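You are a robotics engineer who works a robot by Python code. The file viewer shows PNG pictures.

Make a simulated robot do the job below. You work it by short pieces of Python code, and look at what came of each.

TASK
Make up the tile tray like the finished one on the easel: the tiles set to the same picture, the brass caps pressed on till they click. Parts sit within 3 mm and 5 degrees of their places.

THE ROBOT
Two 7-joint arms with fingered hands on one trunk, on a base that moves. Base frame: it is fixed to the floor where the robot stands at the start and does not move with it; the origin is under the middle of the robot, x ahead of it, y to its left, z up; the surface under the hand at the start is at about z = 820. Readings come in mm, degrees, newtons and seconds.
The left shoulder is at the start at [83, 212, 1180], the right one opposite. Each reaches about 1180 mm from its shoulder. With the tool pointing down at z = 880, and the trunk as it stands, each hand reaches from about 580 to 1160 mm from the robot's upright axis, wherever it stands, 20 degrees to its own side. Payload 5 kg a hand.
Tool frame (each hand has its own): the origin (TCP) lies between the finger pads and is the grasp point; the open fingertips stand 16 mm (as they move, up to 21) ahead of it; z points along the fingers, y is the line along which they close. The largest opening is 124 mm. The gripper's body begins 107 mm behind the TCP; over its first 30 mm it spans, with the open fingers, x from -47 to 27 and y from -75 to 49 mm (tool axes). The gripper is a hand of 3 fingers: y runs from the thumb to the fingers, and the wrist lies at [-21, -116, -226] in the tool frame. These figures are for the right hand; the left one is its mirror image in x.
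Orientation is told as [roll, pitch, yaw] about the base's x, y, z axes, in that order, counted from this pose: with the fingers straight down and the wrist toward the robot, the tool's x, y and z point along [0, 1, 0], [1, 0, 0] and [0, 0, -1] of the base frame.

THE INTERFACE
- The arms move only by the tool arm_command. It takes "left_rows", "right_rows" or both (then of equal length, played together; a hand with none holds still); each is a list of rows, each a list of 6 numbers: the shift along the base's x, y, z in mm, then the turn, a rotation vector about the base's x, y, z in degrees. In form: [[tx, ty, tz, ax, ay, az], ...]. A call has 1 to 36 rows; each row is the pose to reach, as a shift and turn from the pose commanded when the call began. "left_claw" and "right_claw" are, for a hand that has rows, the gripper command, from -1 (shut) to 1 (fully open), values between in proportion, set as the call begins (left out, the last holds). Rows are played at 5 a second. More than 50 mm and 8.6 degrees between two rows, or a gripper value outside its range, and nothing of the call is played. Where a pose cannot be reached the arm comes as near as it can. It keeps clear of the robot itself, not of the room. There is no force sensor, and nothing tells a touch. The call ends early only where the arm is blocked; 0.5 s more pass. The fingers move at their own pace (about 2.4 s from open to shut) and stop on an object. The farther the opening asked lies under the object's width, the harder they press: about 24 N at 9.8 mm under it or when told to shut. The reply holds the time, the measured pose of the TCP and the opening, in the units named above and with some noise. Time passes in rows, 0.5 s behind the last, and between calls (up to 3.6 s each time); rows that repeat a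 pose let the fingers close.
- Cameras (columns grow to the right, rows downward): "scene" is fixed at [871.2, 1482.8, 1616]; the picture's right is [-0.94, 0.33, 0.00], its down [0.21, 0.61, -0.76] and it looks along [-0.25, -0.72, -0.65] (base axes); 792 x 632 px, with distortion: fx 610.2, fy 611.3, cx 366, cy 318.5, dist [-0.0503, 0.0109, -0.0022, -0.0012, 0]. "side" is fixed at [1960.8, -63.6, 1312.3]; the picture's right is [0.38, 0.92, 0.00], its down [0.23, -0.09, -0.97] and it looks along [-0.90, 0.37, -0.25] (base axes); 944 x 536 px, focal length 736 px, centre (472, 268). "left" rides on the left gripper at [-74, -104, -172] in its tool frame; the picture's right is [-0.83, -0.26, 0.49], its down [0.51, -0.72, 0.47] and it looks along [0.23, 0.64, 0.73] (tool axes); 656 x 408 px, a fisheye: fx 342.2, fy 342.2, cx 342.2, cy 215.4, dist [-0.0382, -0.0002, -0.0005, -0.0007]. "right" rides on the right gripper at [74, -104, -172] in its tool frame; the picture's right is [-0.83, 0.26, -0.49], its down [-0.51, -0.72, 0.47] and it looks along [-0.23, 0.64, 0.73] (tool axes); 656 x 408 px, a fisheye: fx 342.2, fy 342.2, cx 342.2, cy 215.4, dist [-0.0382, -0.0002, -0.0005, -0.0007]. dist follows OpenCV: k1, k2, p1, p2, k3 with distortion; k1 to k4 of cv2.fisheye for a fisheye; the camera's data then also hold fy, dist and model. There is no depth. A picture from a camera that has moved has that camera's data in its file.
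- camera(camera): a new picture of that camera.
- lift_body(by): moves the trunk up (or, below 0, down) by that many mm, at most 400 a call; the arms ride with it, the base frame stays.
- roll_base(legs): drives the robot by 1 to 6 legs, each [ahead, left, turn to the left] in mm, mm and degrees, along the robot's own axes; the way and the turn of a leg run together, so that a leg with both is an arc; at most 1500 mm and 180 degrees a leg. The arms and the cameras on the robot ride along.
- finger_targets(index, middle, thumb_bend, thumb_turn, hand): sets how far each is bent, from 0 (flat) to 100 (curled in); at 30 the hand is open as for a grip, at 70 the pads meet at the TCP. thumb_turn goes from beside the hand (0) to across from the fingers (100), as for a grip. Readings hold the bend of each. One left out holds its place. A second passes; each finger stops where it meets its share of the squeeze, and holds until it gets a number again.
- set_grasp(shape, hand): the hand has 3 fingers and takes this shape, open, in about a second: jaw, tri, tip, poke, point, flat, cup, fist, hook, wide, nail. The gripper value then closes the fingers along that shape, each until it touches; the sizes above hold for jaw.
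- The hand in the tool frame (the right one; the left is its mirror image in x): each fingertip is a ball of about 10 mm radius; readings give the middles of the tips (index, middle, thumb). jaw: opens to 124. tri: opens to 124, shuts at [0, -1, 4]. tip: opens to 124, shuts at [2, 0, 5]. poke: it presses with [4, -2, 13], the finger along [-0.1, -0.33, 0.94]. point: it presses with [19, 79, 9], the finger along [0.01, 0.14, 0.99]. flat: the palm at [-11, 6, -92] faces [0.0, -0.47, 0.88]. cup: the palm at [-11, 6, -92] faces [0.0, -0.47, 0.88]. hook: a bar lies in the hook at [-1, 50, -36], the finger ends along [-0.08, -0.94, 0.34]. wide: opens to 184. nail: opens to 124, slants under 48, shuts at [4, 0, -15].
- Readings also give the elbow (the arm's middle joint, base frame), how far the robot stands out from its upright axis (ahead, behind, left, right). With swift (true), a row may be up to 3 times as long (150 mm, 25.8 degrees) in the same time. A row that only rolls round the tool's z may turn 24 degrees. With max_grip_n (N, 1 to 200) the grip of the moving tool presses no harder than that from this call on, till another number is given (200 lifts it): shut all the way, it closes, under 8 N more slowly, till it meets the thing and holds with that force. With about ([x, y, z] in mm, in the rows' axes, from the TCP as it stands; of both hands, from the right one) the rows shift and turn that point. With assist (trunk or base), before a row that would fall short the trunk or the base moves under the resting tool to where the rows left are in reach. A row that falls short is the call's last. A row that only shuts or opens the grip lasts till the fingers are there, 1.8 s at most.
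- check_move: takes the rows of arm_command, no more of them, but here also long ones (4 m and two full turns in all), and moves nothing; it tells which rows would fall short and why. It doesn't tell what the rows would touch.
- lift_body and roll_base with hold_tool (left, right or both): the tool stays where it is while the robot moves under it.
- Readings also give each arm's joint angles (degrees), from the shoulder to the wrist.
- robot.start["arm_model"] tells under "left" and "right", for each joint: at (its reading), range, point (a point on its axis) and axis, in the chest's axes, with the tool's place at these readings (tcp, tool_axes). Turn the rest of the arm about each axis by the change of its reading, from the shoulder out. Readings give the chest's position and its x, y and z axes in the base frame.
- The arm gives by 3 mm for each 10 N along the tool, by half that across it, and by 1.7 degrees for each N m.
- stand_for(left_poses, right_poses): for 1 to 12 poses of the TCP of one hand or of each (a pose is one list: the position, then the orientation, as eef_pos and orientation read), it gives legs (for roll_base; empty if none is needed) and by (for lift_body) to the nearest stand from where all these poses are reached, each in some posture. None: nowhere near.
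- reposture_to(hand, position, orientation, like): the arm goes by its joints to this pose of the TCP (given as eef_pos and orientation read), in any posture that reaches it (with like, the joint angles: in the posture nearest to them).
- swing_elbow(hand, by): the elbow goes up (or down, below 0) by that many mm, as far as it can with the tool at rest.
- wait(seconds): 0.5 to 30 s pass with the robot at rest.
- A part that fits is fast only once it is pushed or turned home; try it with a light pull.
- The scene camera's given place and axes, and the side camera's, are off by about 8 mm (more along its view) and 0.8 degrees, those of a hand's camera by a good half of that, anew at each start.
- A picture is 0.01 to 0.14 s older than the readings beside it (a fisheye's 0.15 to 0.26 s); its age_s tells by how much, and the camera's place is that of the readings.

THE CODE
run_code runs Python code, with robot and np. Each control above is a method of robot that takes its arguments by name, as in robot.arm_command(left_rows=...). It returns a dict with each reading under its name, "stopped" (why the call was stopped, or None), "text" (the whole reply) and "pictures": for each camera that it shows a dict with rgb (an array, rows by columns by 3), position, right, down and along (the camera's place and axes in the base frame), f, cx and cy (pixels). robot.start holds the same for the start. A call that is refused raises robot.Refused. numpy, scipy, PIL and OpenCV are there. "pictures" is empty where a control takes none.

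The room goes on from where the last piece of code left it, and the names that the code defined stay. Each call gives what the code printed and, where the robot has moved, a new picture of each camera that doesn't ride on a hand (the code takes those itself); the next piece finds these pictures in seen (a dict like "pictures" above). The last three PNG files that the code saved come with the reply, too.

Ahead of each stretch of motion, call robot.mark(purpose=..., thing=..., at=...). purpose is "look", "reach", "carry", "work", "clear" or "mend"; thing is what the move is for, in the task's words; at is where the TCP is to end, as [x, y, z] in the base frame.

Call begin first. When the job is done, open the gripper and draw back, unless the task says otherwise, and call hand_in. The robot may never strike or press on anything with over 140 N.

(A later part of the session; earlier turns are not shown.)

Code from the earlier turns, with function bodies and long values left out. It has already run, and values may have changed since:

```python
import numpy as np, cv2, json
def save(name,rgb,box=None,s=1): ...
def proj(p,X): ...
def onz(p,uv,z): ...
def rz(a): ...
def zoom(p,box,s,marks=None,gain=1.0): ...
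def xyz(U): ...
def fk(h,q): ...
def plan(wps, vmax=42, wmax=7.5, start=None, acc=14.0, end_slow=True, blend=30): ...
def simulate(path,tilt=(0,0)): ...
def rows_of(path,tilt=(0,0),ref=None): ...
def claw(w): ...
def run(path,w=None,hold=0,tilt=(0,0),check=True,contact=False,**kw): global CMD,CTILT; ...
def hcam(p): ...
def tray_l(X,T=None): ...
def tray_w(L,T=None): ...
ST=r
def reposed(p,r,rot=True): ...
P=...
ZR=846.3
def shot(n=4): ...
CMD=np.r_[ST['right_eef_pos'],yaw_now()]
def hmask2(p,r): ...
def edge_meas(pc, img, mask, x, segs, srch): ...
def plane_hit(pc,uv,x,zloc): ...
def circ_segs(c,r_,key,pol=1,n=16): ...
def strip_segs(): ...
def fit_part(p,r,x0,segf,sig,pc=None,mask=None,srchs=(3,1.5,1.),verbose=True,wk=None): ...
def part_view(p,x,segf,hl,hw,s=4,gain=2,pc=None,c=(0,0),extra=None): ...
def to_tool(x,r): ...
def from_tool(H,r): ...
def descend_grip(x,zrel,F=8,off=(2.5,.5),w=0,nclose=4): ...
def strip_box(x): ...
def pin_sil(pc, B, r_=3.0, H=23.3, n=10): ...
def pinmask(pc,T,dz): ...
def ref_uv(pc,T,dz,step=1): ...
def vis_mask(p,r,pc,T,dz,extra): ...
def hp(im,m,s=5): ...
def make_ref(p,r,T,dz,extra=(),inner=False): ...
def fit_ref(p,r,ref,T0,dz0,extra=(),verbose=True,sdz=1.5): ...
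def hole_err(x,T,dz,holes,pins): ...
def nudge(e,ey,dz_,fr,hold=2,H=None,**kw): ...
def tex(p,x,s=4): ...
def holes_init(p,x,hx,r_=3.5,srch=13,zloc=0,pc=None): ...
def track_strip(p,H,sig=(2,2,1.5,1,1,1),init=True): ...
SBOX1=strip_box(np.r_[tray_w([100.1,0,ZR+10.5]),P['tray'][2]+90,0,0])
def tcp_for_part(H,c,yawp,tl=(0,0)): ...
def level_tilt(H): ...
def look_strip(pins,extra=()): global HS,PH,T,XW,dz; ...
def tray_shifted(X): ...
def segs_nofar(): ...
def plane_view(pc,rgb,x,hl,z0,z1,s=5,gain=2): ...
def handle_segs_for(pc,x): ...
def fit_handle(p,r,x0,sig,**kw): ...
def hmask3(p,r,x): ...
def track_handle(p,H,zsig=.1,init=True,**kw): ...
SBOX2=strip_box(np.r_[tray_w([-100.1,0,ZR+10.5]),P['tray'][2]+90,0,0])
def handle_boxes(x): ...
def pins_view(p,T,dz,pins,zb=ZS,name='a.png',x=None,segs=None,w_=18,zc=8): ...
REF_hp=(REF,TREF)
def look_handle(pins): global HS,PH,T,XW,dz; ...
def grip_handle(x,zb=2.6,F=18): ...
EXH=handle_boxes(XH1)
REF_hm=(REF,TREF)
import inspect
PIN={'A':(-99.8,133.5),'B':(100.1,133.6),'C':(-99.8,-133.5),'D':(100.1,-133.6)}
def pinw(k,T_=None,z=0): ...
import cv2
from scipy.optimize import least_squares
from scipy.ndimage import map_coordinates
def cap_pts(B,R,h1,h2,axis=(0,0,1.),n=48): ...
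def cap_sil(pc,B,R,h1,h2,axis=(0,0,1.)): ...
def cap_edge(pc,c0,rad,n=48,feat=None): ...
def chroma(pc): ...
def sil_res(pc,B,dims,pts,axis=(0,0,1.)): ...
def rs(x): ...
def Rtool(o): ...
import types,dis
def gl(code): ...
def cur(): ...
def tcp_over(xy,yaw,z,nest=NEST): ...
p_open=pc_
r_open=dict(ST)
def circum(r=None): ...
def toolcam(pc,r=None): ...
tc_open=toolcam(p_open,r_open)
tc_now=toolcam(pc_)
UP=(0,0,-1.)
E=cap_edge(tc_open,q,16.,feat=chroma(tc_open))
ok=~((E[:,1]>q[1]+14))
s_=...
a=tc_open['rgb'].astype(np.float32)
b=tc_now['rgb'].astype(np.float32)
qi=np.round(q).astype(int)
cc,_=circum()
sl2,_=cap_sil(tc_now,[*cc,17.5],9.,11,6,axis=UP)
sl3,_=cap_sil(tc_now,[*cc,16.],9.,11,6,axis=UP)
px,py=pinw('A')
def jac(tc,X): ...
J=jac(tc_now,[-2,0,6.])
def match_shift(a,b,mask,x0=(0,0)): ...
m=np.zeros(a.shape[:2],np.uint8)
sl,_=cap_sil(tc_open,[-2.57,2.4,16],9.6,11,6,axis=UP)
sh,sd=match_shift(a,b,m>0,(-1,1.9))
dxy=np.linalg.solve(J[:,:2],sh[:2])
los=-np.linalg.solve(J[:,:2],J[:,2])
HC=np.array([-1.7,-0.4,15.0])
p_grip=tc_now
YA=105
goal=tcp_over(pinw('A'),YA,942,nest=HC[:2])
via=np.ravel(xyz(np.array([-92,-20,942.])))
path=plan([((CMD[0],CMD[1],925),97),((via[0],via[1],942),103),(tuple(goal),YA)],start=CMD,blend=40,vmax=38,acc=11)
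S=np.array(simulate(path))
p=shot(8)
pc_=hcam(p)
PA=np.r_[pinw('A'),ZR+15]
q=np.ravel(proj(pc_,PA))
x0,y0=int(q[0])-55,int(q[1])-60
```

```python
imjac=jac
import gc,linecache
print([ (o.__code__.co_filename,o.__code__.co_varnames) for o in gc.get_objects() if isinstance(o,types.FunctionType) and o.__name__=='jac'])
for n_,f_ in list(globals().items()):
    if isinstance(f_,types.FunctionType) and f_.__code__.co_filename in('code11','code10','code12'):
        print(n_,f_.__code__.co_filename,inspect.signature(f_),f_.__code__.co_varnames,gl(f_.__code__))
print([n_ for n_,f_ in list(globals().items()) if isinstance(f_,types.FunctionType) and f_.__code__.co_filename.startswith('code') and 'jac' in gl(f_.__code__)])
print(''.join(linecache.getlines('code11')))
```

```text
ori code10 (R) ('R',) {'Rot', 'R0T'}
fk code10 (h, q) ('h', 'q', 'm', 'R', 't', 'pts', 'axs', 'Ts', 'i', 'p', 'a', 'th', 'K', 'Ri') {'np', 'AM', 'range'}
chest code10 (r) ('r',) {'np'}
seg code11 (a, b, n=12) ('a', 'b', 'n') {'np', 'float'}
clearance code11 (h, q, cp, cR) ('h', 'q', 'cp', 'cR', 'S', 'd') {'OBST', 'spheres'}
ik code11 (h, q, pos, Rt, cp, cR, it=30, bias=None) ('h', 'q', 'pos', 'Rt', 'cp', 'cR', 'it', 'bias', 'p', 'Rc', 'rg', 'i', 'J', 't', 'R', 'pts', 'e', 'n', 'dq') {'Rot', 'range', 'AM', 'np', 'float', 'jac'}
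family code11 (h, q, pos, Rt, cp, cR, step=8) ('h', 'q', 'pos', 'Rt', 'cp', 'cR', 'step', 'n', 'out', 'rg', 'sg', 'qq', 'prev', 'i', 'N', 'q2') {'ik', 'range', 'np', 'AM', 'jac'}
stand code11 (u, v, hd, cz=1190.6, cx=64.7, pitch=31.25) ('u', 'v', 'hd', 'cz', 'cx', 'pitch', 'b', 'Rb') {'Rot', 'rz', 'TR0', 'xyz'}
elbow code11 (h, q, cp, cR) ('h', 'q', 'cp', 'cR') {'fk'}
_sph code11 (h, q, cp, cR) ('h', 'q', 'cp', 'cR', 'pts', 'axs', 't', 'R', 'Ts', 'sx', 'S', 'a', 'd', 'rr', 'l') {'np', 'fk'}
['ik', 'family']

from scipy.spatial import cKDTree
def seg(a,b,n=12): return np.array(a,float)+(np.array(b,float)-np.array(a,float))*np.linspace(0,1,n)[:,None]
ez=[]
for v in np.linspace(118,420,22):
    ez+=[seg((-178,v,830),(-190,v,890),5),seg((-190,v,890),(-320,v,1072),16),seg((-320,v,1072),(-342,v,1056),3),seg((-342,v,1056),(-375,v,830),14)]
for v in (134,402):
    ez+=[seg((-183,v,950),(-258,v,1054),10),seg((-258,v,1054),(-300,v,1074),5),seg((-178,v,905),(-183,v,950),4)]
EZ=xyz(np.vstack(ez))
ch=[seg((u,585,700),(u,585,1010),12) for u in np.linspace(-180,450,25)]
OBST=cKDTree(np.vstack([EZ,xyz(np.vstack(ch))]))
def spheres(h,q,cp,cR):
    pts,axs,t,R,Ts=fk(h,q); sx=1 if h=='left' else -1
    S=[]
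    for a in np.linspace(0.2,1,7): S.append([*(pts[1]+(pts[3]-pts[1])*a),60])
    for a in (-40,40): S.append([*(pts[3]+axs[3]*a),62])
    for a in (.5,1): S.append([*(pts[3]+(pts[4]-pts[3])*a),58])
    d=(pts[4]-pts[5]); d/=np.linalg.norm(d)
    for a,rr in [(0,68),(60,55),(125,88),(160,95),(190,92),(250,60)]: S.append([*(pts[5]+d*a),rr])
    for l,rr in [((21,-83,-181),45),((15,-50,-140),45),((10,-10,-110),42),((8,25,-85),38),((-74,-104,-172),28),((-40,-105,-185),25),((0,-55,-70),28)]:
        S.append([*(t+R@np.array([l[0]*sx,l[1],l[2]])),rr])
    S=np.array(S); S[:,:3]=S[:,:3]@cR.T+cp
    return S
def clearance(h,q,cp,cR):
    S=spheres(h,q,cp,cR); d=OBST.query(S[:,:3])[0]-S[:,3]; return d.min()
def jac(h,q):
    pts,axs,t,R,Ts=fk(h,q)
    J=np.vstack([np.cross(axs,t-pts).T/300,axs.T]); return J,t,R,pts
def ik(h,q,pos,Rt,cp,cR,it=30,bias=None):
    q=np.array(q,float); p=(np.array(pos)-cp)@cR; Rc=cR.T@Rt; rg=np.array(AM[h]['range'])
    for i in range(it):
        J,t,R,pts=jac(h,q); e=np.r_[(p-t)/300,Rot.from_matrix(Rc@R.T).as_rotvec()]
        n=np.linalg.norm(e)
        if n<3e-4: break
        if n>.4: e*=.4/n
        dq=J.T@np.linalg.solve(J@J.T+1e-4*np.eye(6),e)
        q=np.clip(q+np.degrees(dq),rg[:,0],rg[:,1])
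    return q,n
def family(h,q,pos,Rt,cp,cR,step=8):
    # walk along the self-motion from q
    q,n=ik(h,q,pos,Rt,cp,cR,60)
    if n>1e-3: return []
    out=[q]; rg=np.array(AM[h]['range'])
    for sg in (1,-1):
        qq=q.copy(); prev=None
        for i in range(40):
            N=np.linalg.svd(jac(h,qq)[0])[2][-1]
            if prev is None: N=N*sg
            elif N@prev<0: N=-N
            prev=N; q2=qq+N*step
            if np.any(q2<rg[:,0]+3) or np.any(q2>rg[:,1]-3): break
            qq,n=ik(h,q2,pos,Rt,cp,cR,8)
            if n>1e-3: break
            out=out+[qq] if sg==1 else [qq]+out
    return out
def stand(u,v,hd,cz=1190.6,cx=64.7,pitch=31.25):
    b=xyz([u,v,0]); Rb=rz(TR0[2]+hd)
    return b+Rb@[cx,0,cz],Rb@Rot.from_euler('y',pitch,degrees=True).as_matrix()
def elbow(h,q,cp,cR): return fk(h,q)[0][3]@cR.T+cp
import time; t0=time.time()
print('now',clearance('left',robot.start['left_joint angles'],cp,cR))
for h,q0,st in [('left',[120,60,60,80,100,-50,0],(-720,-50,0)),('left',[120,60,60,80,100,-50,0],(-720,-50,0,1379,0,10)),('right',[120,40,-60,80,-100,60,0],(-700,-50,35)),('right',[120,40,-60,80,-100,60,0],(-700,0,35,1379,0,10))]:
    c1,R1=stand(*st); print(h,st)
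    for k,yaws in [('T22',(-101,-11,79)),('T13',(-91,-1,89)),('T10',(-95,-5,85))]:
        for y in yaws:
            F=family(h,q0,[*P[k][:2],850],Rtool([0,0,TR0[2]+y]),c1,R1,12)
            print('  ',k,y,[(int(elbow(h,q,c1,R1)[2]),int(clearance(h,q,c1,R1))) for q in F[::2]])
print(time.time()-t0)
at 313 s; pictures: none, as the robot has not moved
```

```python
def jac(h,q):
    pts,axs,t,R,Ts=fk(h,q)
    J=np.vstack([np.cross(axs,t-pts).T/300,axs.T]); return J,t,R,pts
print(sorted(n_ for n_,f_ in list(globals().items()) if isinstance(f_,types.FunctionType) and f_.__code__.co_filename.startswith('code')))
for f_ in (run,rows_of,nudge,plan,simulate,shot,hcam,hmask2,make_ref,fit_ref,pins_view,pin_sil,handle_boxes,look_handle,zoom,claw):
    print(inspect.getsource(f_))
```

```text
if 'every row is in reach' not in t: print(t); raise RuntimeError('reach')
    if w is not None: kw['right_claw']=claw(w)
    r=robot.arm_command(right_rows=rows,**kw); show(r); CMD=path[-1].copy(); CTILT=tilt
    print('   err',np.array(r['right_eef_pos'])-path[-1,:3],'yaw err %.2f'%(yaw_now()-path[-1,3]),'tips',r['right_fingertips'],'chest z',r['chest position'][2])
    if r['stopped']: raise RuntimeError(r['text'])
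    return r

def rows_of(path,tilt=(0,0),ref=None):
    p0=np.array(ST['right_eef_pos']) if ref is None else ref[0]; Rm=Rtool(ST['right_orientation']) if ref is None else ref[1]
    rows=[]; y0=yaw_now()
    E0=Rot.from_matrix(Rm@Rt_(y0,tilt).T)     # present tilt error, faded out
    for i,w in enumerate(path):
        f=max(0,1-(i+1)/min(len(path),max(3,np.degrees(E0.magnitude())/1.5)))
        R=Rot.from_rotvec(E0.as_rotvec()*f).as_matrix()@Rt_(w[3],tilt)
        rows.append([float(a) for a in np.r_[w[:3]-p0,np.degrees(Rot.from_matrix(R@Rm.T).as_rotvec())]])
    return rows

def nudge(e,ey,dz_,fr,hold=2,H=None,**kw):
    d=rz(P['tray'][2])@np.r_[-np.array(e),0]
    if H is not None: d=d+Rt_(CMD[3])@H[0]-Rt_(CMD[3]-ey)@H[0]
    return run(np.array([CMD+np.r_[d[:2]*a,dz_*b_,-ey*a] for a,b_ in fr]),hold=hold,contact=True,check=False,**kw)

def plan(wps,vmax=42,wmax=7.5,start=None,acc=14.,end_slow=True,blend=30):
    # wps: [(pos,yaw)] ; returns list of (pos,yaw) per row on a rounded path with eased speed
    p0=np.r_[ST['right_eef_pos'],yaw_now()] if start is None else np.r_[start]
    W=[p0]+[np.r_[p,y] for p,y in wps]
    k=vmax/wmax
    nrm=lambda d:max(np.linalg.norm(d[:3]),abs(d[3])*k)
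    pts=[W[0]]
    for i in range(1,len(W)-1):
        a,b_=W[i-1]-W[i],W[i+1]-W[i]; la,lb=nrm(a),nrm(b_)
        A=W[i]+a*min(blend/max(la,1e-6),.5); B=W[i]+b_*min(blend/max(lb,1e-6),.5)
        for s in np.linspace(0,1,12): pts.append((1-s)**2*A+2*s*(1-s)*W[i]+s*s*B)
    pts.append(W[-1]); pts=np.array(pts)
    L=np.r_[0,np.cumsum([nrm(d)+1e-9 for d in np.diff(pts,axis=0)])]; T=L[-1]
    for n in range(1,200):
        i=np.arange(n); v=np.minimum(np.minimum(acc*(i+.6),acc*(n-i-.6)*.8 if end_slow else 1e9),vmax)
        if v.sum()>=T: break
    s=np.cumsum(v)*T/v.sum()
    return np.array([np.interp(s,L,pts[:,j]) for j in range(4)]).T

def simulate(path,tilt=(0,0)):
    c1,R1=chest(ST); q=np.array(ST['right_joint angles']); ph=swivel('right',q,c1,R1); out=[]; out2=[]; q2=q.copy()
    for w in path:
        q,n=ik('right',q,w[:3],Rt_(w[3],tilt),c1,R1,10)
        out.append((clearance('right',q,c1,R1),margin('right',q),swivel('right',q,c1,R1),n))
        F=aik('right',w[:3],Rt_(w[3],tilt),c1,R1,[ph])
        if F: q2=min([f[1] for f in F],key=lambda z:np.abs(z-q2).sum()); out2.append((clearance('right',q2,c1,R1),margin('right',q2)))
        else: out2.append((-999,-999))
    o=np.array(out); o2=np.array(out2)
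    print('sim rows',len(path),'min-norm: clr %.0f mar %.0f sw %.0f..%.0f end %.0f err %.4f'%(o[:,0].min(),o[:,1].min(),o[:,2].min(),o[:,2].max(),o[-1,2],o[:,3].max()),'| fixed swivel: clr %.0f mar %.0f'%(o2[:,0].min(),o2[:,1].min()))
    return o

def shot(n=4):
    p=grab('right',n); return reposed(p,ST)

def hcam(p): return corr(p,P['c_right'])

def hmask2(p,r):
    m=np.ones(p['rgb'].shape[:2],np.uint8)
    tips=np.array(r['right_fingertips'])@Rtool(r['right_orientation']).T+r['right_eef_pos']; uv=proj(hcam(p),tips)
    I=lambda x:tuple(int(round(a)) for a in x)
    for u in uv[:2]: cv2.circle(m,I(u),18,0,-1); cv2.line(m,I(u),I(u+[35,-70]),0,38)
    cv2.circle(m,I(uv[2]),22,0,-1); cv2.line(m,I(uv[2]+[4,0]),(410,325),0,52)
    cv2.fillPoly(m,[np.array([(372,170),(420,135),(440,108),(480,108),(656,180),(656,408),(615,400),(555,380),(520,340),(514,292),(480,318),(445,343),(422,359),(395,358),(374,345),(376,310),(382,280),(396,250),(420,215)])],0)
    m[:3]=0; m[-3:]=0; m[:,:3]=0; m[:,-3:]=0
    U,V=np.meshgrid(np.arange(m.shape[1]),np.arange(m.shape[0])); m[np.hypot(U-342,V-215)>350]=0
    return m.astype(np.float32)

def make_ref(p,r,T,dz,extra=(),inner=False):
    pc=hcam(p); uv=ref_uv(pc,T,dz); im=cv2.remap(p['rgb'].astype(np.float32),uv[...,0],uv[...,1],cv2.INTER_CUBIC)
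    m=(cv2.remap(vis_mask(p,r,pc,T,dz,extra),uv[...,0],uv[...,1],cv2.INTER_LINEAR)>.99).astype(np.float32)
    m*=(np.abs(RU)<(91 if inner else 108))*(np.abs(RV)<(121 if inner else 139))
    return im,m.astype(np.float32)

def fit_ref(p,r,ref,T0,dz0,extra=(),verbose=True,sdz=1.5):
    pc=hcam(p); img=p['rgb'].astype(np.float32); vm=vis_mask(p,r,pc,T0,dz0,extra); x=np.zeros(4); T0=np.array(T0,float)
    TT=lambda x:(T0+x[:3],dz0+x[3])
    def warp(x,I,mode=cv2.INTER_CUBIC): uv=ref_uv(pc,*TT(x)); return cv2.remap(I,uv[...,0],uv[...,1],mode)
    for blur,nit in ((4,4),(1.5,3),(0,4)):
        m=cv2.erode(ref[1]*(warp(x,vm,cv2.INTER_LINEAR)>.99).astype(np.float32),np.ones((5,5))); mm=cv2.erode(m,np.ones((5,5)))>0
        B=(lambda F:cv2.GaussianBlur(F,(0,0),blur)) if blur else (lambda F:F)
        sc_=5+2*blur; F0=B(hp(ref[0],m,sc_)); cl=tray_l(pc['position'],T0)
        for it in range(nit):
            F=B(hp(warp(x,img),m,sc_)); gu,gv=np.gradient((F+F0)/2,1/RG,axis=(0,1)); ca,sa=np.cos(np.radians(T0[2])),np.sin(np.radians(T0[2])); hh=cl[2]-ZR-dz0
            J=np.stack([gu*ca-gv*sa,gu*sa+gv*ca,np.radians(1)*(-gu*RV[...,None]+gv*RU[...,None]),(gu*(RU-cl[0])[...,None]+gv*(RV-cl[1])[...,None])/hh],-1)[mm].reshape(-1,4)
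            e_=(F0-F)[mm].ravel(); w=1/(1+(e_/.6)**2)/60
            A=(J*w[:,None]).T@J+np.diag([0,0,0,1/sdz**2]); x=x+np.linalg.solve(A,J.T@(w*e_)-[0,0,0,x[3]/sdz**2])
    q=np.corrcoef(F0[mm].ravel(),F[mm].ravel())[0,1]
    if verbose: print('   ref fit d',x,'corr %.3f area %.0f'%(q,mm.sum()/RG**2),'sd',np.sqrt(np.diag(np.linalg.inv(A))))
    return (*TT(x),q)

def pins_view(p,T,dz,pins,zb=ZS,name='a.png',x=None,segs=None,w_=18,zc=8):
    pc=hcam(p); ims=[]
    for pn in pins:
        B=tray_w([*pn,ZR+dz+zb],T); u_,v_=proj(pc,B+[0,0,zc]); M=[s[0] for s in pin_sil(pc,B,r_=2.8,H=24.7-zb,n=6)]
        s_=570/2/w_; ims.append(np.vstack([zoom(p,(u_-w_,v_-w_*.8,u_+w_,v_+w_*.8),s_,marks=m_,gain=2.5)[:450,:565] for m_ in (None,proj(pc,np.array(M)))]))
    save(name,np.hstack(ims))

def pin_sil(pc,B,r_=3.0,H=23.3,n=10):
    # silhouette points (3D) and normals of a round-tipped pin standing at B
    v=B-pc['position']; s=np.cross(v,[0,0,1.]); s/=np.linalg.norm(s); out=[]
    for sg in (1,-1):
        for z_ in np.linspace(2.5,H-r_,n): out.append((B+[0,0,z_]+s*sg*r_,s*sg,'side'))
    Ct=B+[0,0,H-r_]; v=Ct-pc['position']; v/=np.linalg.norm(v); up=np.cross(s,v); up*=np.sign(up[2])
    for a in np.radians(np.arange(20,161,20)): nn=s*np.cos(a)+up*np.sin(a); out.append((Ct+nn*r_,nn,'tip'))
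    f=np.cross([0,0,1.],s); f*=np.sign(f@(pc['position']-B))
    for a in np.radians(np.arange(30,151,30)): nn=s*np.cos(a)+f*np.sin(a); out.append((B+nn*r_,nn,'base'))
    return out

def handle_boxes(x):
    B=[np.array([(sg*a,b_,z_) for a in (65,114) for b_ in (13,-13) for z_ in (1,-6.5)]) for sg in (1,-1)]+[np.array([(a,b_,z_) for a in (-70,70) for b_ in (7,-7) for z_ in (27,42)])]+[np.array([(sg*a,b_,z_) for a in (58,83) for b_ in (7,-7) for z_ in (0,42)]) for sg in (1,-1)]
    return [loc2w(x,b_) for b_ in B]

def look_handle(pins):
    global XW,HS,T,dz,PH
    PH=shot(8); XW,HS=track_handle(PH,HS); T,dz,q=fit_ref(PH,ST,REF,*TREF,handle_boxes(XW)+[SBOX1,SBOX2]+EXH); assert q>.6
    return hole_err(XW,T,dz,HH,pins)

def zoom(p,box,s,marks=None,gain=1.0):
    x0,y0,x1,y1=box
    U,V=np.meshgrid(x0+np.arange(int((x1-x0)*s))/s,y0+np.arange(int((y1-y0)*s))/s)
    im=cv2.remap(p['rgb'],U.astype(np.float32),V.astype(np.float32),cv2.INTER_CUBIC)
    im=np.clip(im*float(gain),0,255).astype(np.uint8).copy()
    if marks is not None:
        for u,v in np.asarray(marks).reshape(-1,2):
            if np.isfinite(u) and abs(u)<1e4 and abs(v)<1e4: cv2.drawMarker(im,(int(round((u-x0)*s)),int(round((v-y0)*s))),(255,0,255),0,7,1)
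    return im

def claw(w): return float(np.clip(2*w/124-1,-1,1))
at 313 s; pictures: none, as the robot has not moved
```

```python
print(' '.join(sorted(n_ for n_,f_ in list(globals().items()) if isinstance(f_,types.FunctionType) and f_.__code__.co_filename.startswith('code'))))
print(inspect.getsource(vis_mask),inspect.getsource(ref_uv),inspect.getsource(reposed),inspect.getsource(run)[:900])
robot.mark(purpose='carry',thing='brass cap 1',at=[float(goal[0]),float(goal[1]),880.])
path=plan([((CMD[0],CMD[1],925),97),((via[0],via[1],942),103),(tuple(goal),YA)],start=CMD,blend=40,vmax=38,acc=11)
S=np.array(simulate(path)); print(np.round(np.c_[path,S[:,:2]],0))
assert S[:,0].min()>35
r=run(path,hold=2)
print(circum())
p=shot(8); pc_=hcam(p)
PA=np.r_[pinw('A'),ZR+15]
save('h.png',zoom(pc_,(0,0,656,408),2,marks=[np.ravel(proj(pc_,PA))],gain=1.5))
q=np.ravel(proj(pc_,PA)); x0,y0=int(q[0])-55,int(q[1])-60
save('a.png',zoom(pc_,(x0,y0,x0+120,y0+110),8,marks=[q,np.ravel(proj(pc_,PA+[0,0,9.5]))],gain=2.2))
```

```text
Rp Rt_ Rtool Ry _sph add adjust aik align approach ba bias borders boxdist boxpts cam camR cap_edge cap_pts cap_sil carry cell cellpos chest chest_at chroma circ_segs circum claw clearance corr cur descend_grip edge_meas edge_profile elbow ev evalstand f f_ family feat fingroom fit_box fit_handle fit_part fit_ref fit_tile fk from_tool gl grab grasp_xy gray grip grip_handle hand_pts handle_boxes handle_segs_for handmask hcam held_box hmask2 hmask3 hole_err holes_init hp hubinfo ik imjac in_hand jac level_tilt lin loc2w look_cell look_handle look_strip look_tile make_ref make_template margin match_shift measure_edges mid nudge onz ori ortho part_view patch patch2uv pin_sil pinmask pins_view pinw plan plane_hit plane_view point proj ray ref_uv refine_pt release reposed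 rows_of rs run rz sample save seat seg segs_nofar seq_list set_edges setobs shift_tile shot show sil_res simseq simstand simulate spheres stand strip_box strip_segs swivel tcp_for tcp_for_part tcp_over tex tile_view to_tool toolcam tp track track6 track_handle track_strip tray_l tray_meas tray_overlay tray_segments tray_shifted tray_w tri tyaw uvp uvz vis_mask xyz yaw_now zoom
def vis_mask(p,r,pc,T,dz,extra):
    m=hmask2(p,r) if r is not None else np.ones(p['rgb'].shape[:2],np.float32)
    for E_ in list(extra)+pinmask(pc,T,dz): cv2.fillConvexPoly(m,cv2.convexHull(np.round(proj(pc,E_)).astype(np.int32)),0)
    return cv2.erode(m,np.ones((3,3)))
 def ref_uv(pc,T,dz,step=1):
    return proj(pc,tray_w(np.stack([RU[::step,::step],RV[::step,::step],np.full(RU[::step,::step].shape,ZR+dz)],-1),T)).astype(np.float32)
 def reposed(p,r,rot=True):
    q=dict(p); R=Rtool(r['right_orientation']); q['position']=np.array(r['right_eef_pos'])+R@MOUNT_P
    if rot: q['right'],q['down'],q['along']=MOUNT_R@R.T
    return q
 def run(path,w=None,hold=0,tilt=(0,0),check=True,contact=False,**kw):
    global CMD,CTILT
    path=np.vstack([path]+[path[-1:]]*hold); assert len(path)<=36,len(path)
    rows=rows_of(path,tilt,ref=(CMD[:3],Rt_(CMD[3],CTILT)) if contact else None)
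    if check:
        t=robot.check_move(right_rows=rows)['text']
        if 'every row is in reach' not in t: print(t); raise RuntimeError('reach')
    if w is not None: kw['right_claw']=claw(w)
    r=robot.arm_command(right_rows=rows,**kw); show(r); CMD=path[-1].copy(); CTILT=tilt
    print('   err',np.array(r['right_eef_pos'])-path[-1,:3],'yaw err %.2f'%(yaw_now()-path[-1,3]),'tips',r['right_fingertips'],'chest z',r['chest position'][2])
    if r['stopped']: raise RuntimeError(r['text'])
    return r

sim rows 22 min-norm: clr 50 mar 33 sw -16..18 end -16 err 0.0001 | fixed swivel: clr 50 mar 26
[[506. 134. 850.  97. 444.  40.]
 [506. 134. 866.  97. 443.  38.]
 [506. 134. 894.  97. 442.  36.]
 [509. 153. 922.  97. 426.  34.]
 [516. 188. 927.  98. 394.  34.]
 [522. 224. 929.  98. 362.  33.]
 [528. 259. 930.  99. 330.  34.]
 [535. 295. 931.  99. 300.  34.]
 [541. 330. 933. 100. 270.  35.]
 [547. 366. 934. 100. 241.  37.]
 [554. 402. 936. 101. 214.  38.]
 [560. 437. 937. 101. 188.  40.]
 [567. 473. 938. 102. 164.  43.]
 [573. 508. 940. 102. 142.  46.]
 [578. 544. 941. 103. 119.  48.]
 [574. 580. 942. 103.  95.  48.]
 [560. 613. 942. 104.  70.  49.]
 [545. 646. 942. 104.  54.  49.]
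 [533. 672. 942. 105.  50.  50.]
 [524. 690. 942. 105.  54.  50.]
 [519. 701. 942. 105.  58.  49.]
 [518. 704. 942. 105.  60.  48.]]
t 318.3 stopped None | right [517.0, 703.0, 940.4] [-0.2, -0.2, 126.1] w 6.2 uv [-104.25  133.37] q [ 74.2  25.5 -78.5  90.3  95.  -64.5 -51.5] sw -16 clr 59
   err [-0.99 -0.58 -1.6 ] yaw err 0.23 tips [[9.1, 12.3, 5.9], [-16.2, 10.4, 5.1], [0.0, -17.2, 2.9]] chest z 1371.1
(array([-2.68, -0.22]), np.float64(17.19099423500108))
at 318 s; pictures: scene, side, h.png, a.png
```

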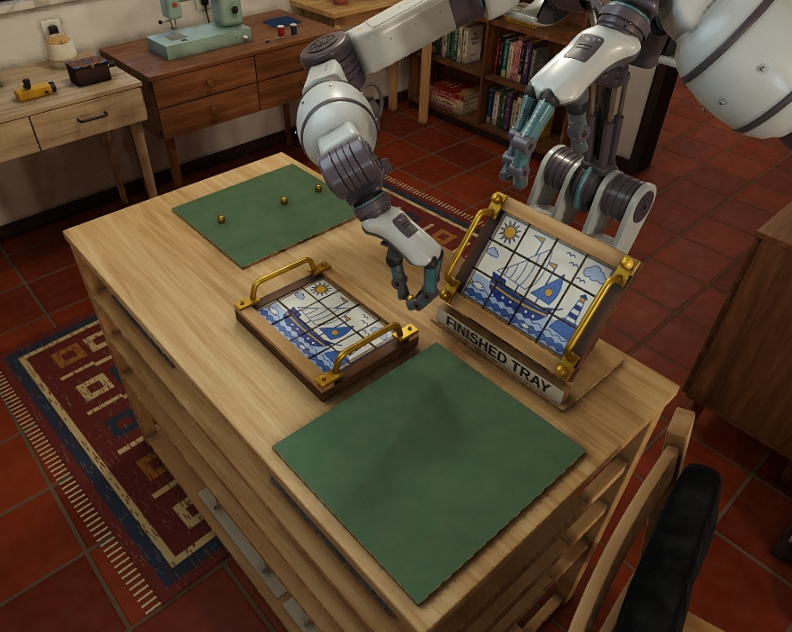

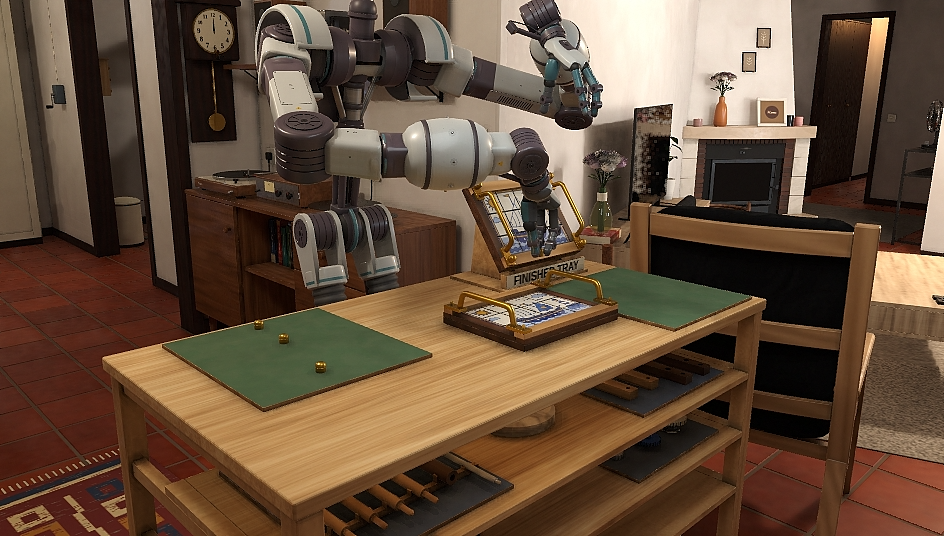

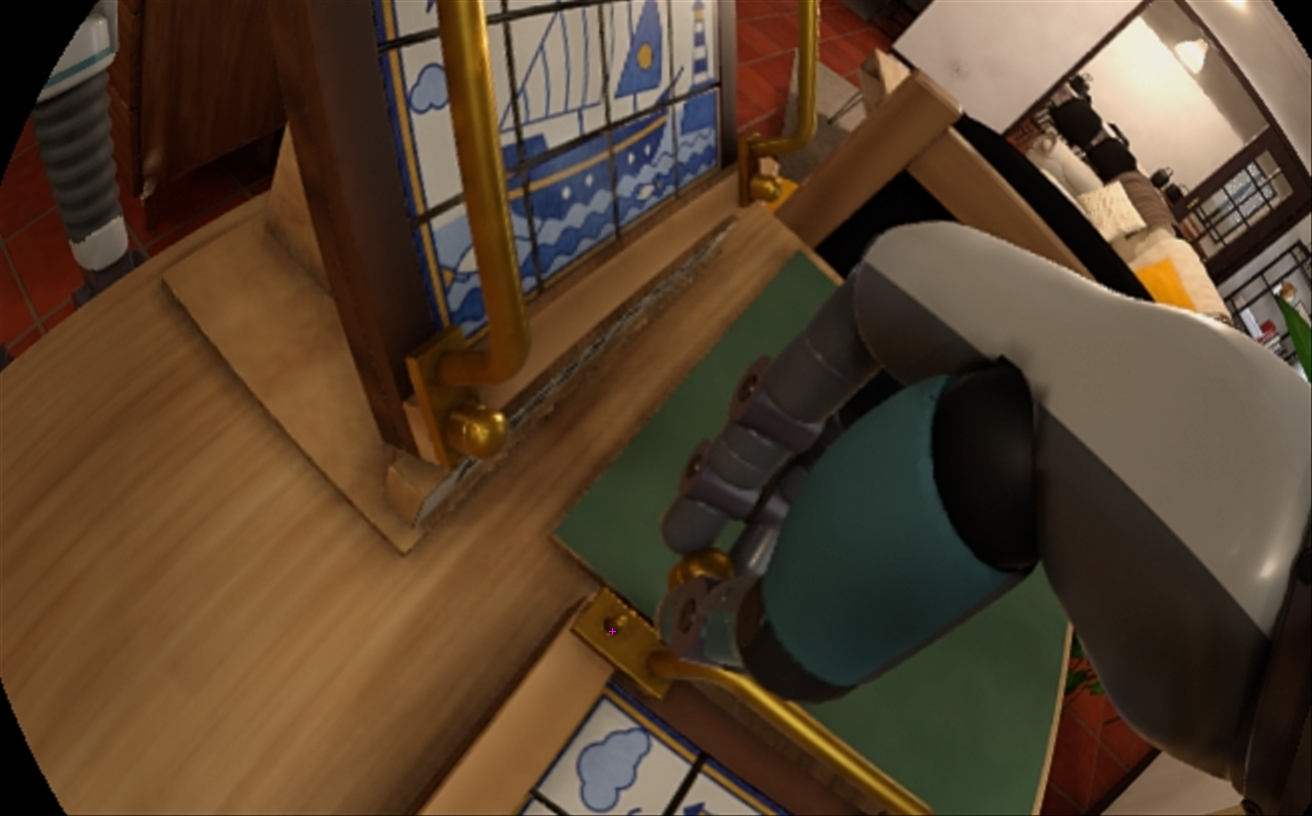

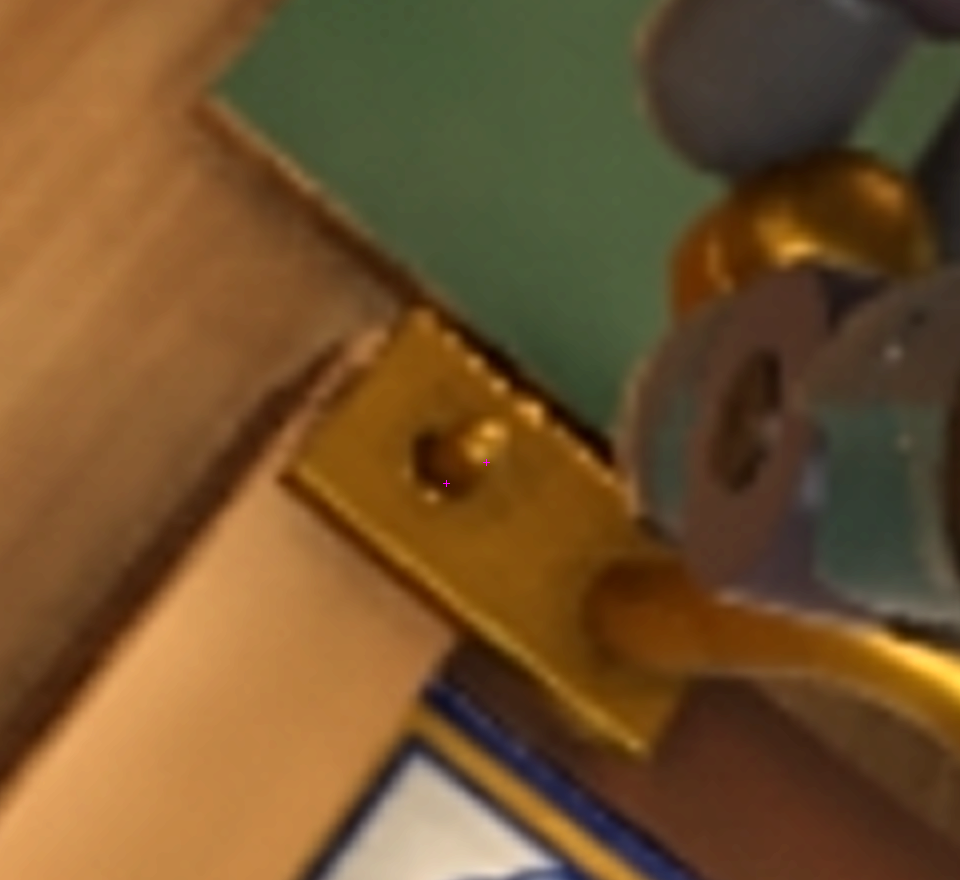

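```python
p_hovA=p; r_hovA=dict(ST)
tc=toolcam(pc_)
sl2,_=cap_sil(tc,HC,9.,11,6,axis=UP)
x0,y0=322,256
save('a.png',np.hstack([zoom(p_grip,(x0,y0,x0+60,y0+60),8,gain=3),zoom(tc,(x0,y0,x0+60,y0+60),8,gain=3),zoom(tc,(x0,y0,x0+60,y0+60),8,marks=list(sl2),gain=3)]))
save('b.png',np.hstack([zoom(pc_,(195,180,270,245),9,gain=2.5),zoom(pc_,(290,295,327.5,327.5),18,gain=2.)]))
```

```text
at 318 s; pictures: a.png, b.png
```

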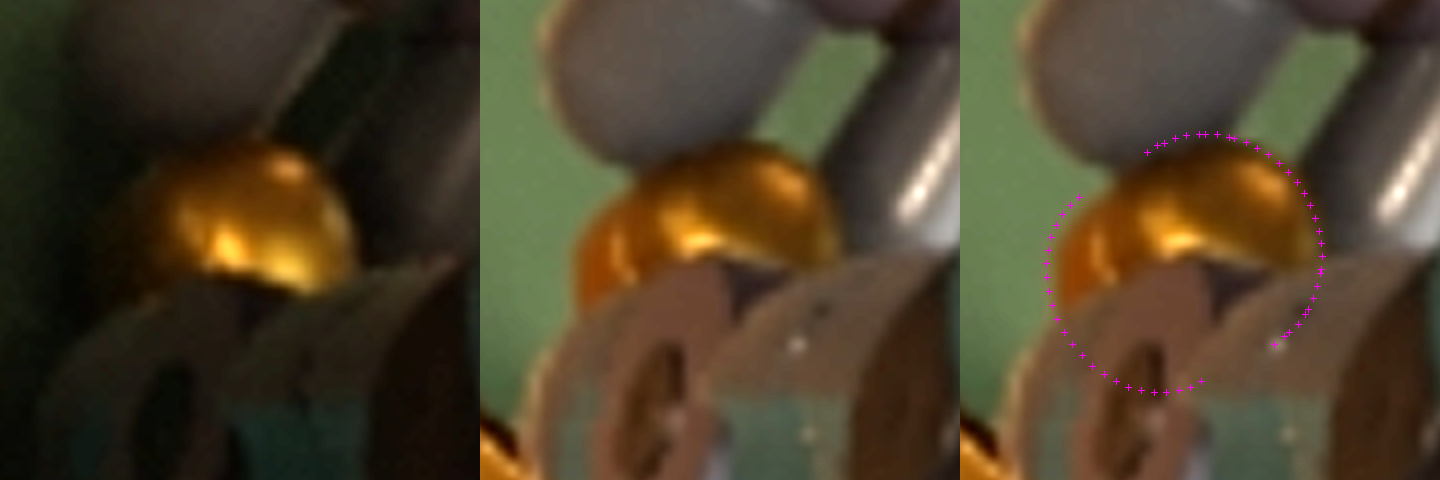

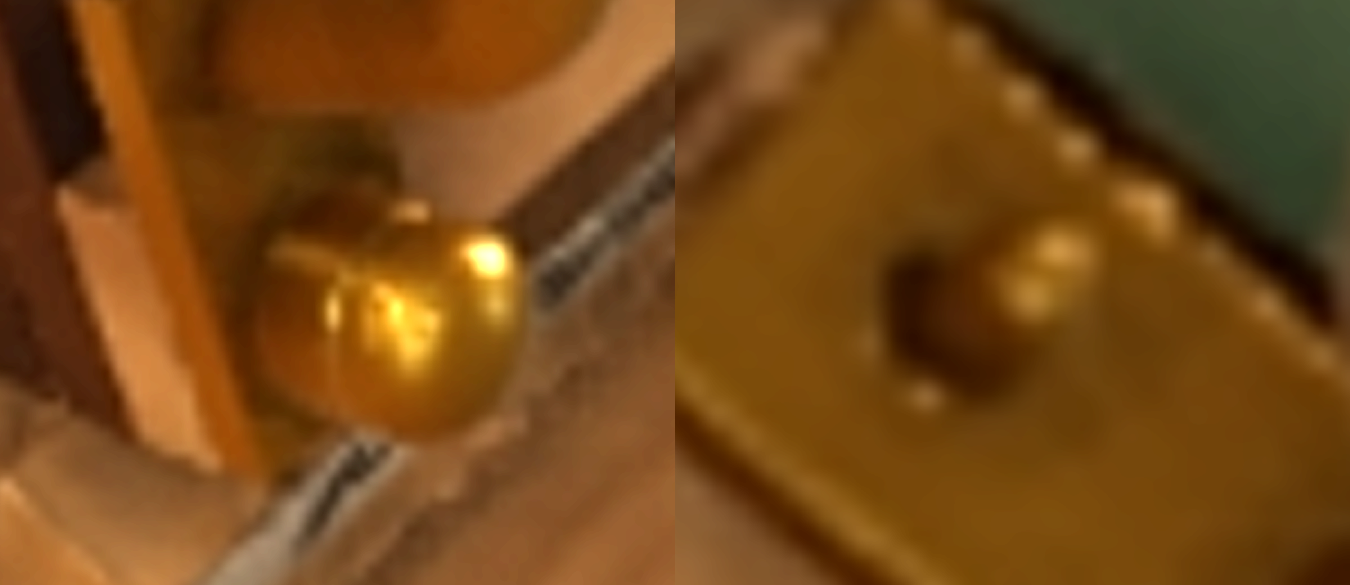

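```python
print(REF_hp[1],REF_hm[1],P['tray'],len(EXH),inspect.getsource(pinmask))
print(np.round(tray_l(EXH[0],REF_hp[1][0]),1))
Th,dzh,qq=fit_ref(p_hovA,r_hovA,REF_hp[0],*REF_hp[1],extra=EXH+[SBOX1,SBOX2])
print(Th,dzh)
def foot_view(p,T_,dz_,pin,hw=22,s=14,zf=15.,gain=2.2,extra=None):
    pc=hcam(p); g=(np.arange(2*hw*s)+.5)/s-hw
    Vv,Uu=np.meshgrid(pin[1]-g,pin[0]-g)      # up = +u, left = +v
    X=tray_w(np.stack([Uu,Vv,np.full(Uu.shape,ZR+dz_+zf)],-1),T_); uv=proj(pc,X).astype(np.float32)
    im=np.clip(cv2.remap(p['rgb'],uv[...,0],uv[...,1],cv2.INTER_CUBIC)*float(gain),0,255).astype(np.uint8).copy()
    def mk(u,v,col=(255,0,255)): cv2.circle(im,(int(round((pin[1]-v+hw)*s-.5)),int(round((pin[0]-u+hw)*s-.5))),1,col,-1)
    sg=np.sign(pin[0])
    for a_ in np.arange(-12,12.1,2): mk(pin[0]+sg*13,pin[1]+a_)
    for a_ in np.arange(-20,13.1,2):
        for b_ in (-12,12): mk(pin[0]+sg*(a_+1),pin[1]+b_)
    for a_ in np.radians(np.arange(0,360,20)): mk(pin[0]+3.6*np.cos(a_),pin[1]+3.6*np.sin(a_))
    if extra is not None:
        L=tray_l(np.array([onz(pc,uv_,ZR+dz_+zf) for uv_ in np.reshape(extra,(-1,2))]),T_)
        for l_ in L: mk(l_[0],l_[1],(0,255,255))
    return im
pins_view(p_hovA,Th,dzh,[PIN['A']],zb=15.,name='a.png',w_=12,zc=4)
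save('b.png',foot_view(p_hovA,Th,dzh,PIN['A'],s=18))
```

```text
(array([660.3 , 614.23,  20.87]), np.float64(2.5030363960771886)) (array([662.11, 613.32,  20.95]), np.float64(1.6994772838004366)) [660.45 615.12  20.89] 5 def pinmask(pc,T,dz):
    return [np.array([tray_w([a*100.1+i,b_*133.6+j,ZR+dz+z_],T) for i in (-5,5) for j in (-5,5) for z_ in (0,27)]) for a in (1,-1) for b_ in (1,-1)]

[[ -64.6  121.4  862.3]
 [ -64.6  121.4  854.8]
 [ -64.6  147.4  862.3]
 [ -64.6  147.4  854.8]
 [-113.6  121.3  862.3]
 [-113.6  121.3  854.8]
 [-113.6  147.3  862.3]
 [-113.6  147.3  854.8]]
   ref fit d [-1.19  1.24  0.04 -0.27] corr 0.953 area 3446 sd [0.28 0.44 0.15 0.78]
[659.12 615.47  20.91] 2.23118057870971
at 318 s; pictures: a.png, b.png
```

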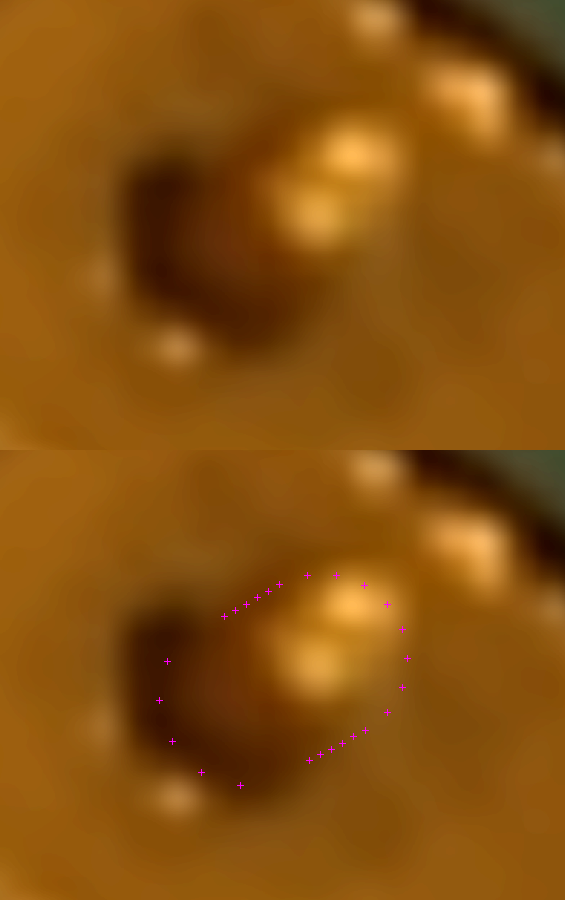

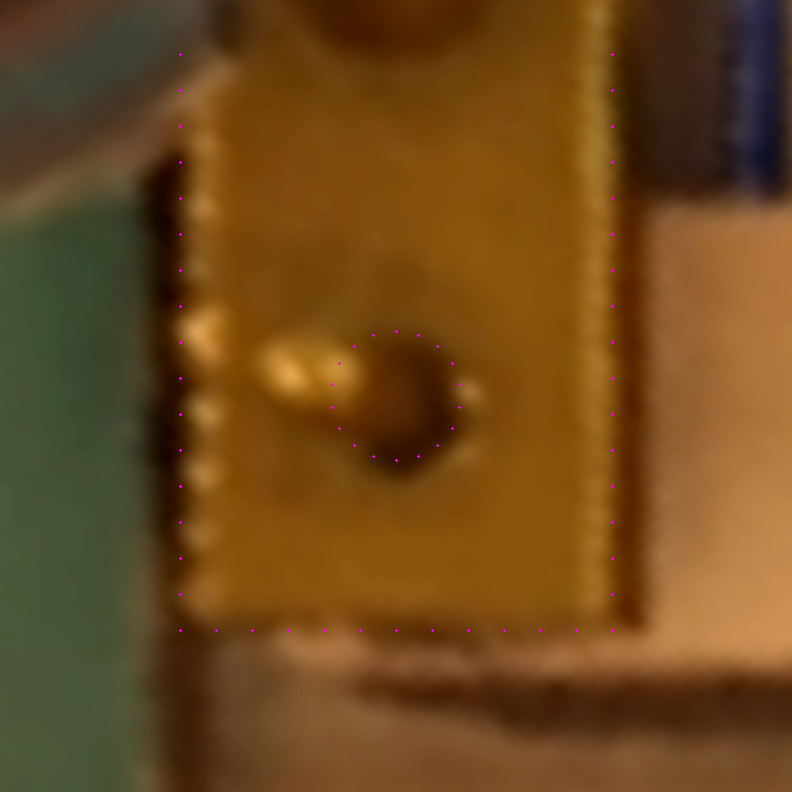

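```python
HC=np.array([-1.95,-0.25,15.3])
def cap_w(H=None): return cur()+Rtool(ST['right_orientation'])@(HC if H is None else H)
def cap_err(k,T_,dz_):
    L=tray_l(cap_w(),T_); e_=L[:2]-np.array(PIN[k]); h_=L[2]-ZR-dz_-15
    print('   >> cap off pin',e_,'base above foot %.1f'%h_); return e_,h_
REFA=(make_ref(p_hovA,r_hovA,Th,dzh,EXH+[SBOX1,SBOX2]),(Th,dzh))
e_,h_=cap_err('A',Th,dzh)
dd=rz(Th[2])@np.r_[-e_,0]; cmd=np.array(CMD[:3])+np.r_[dd[:2]*.7,12.8-h_-1.0]
path=plan([((cmd[0],cmd[1],915),YA),(tuple(cmd),YA)],start=CMD,blend=10,acc=10); print(np.round(path,1))
r=run(path,hold=2,contact=True)
print(circum())
p=shot(8)
T1,dz1,qq=fit_ref(p,ST,REF_hp[0],Th,dzh,extra=EXH+[SBOX1,SBOX2])
e_,h_=cap_err('A',T1,dz1)
save('b.png',foot_view(p,T1,dz1,PIN['A'],hw=30,s=13))
save('a.png',zoom(p,(270,230,430,408),5,gain=2,marks=list(cap_sil(toolcam(hcam(p)),HC,8.5,11,6,axis=UP)[0][::2])))
```

```text
>> cap off pin [ 0.26 -0.69] base above foot 61.6
[[517.9 703.7 936.6 105. ]
 [517.7 703.9 922.3 105. ]
 [517.7 704.  905.1 105. ]
 [517.7 704.  895.1 105. ]
 [517.7 704.  892.2 105. ]]
t 319.8 stopped None | right [517.2, 704.2, 890.0] [-0.2, -0.2, 126.1] w 5.6 uv [-103.63  134.42] q [ 71.5  24.6 -80.1  87.1  93.9 -62.  -54.8] sw -16 clr 50
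   err [-0.45  0.24 -2.23] yaw err 0.23 tips [[9.1, 12.3, 5.9], [-14.9, 8.7, 5.7], [0.2, -18.0, 4.1]] chest z 1371.2
(array([-1.15, -1.15]), np.float64(16.908799469120986))
   ref fit d [ 0.95  0.03 -0.1  -1.2 ] corr 0.957 area 3372 sd [0.27 0.44 0.14 0.65]
   >> cap off pin [-0.25  0.51] base above foot 12.4
at 320 s; pictures: scene, side, b.png, a.png
```

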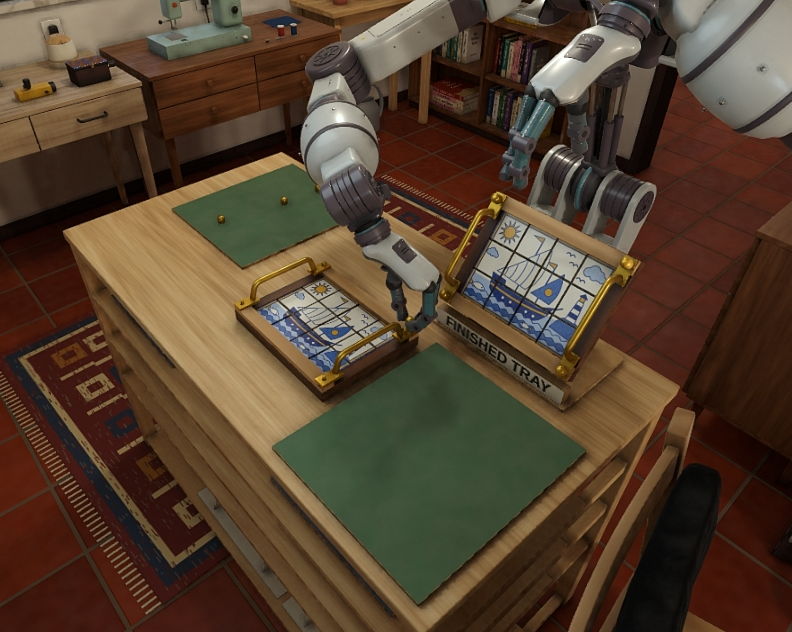

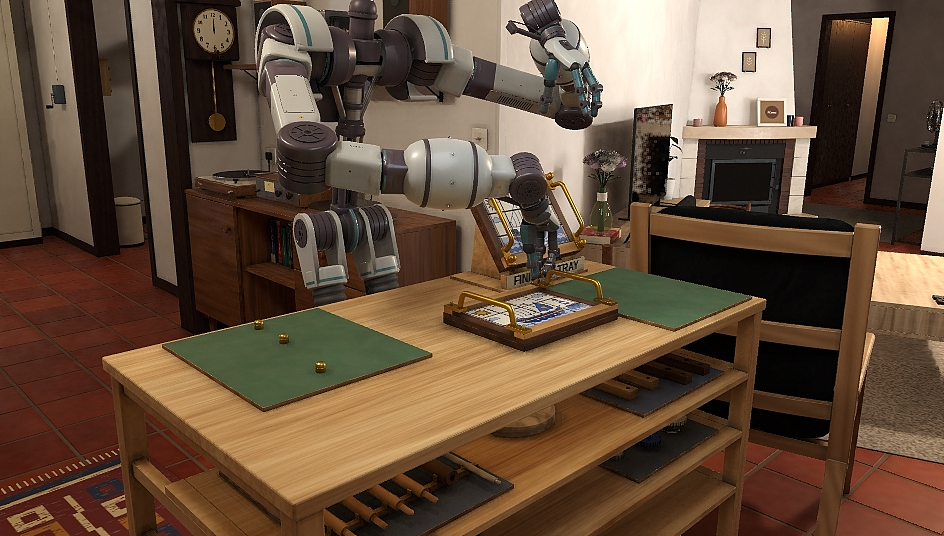

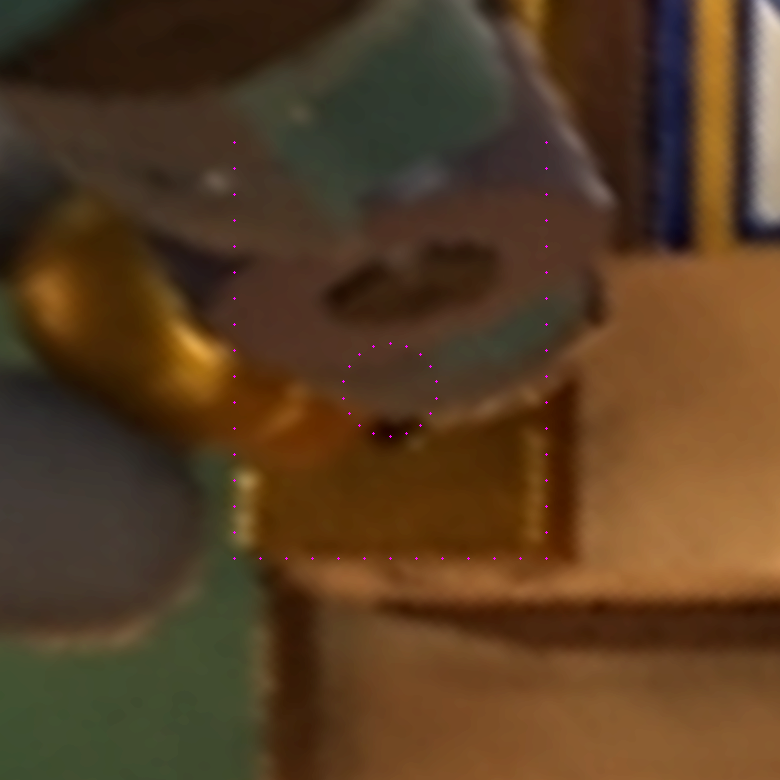

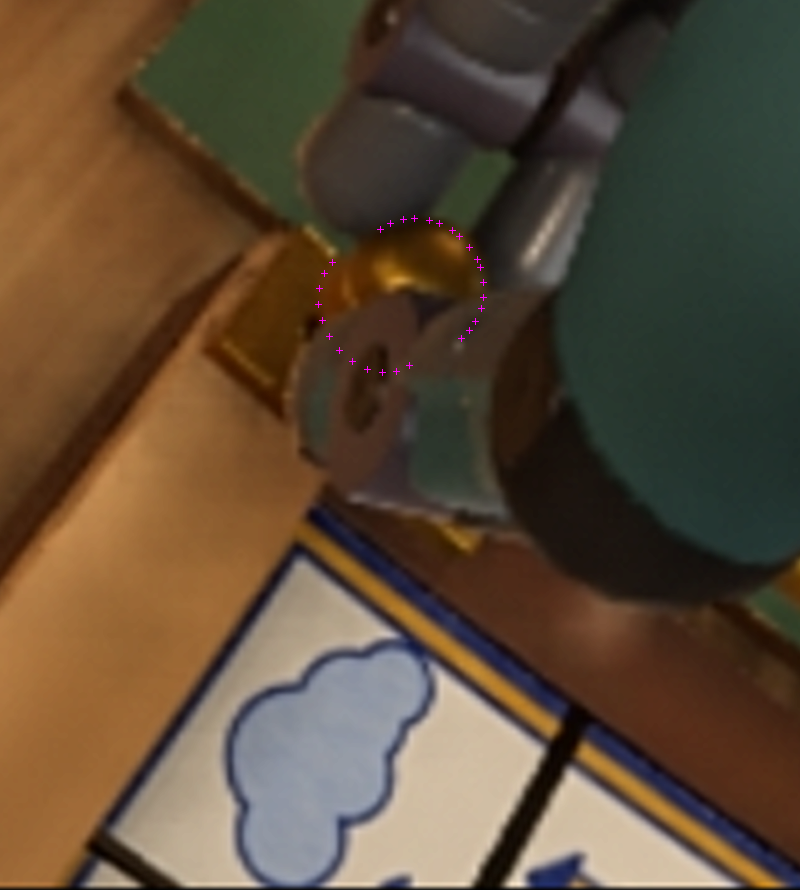

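```python
p_pre=p; tc_pre=toolcam(hcam(p)); z_pre=(cur()[2],CMD[2])
REFL=(make_ref(p,ST,T1,dz1,EXH+[SBOX1,SBOX2]),(T1,dz1))
def capmask(tc_,H=None):
    m=np.zeros(tc_['rgb'].shape[:2],np.uint8)
    sl,_=cap_sil(tc_,HC if H is None else H,8.3,11,6,axis=UP); cv2.fillPoly(m,[np.round(sl).astype(np.int32)],1)
    U,V=np.meshgrid(np.arange(m.shape[1]),np.arange(m.shape[0]))
    m[V>287+np.maximum(0,347-U)*.6]=0
    return m>0
def look_cap(k,ref,extra,name='a.png'):
    global T1,dz1,p
    p=shot(8); T1,dz1,qq=fit_ref(p,ST,ref[0],*ref[1],extra=extra)
    tc_=toolcam(hcam(p)); sh,sd=match_shift(tc_pre['rgb'],tc_['rgb'],capmask(tc_pre))
    print('   cap shift in hand px',sh,'sd %.1f'%sd,'(1 mm up in the hand =',-J[:,2],')',circum())
    out=cap_err(k,T1,dz1)
    bx=(305,250,385,330)
    save(name,np.hstack([zoom(p_pre,bx,8,gain=2.5),zoom(p,bx,8,gain=2.5)]))
    return out
r=nudge(np.array([0,0.2]),0,-7,((1,.2),(1,.55),(1,.85),(1,1)))
e_,h_=look_cap('A',REFL,EXH+[SBOX1,SBOX2])
```

```text
t 321.1 stopped None | right [517.1, 703.3, 883.5] [-0.2, -0.2, 126.1] w 5.3 uv [-104.05  133.61] q [ 71.   24.4 -80.2  86.7  93.7 -61.7 -55.2] sw -16 clr 48
   err [-0.62 -0.48 -1.73] yaw err 0.23 tips [[9.1, 12.3, 5.9], [-14.9, 8.7, 5.7], [0.2, -18.0, 4.1]] chest z 1371.2
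   ref fit d [ 0.1  -0.72  0.04  0.77] corr 0.984 area 3608 sd [0.23 0.39 0.13 0.56]
   cap shift in hand px [-0.28  0.42  1.09] sd 2.9 (1 mm up in the hand = [ 0.82 -0.48] ) (array([-1.15, -1.15]), np.float64(16.908799469120986))
   >> cap off pin [-0.4   0.49] base above foot 5.1
at 321 s; pictures: scene, side, a.png
```

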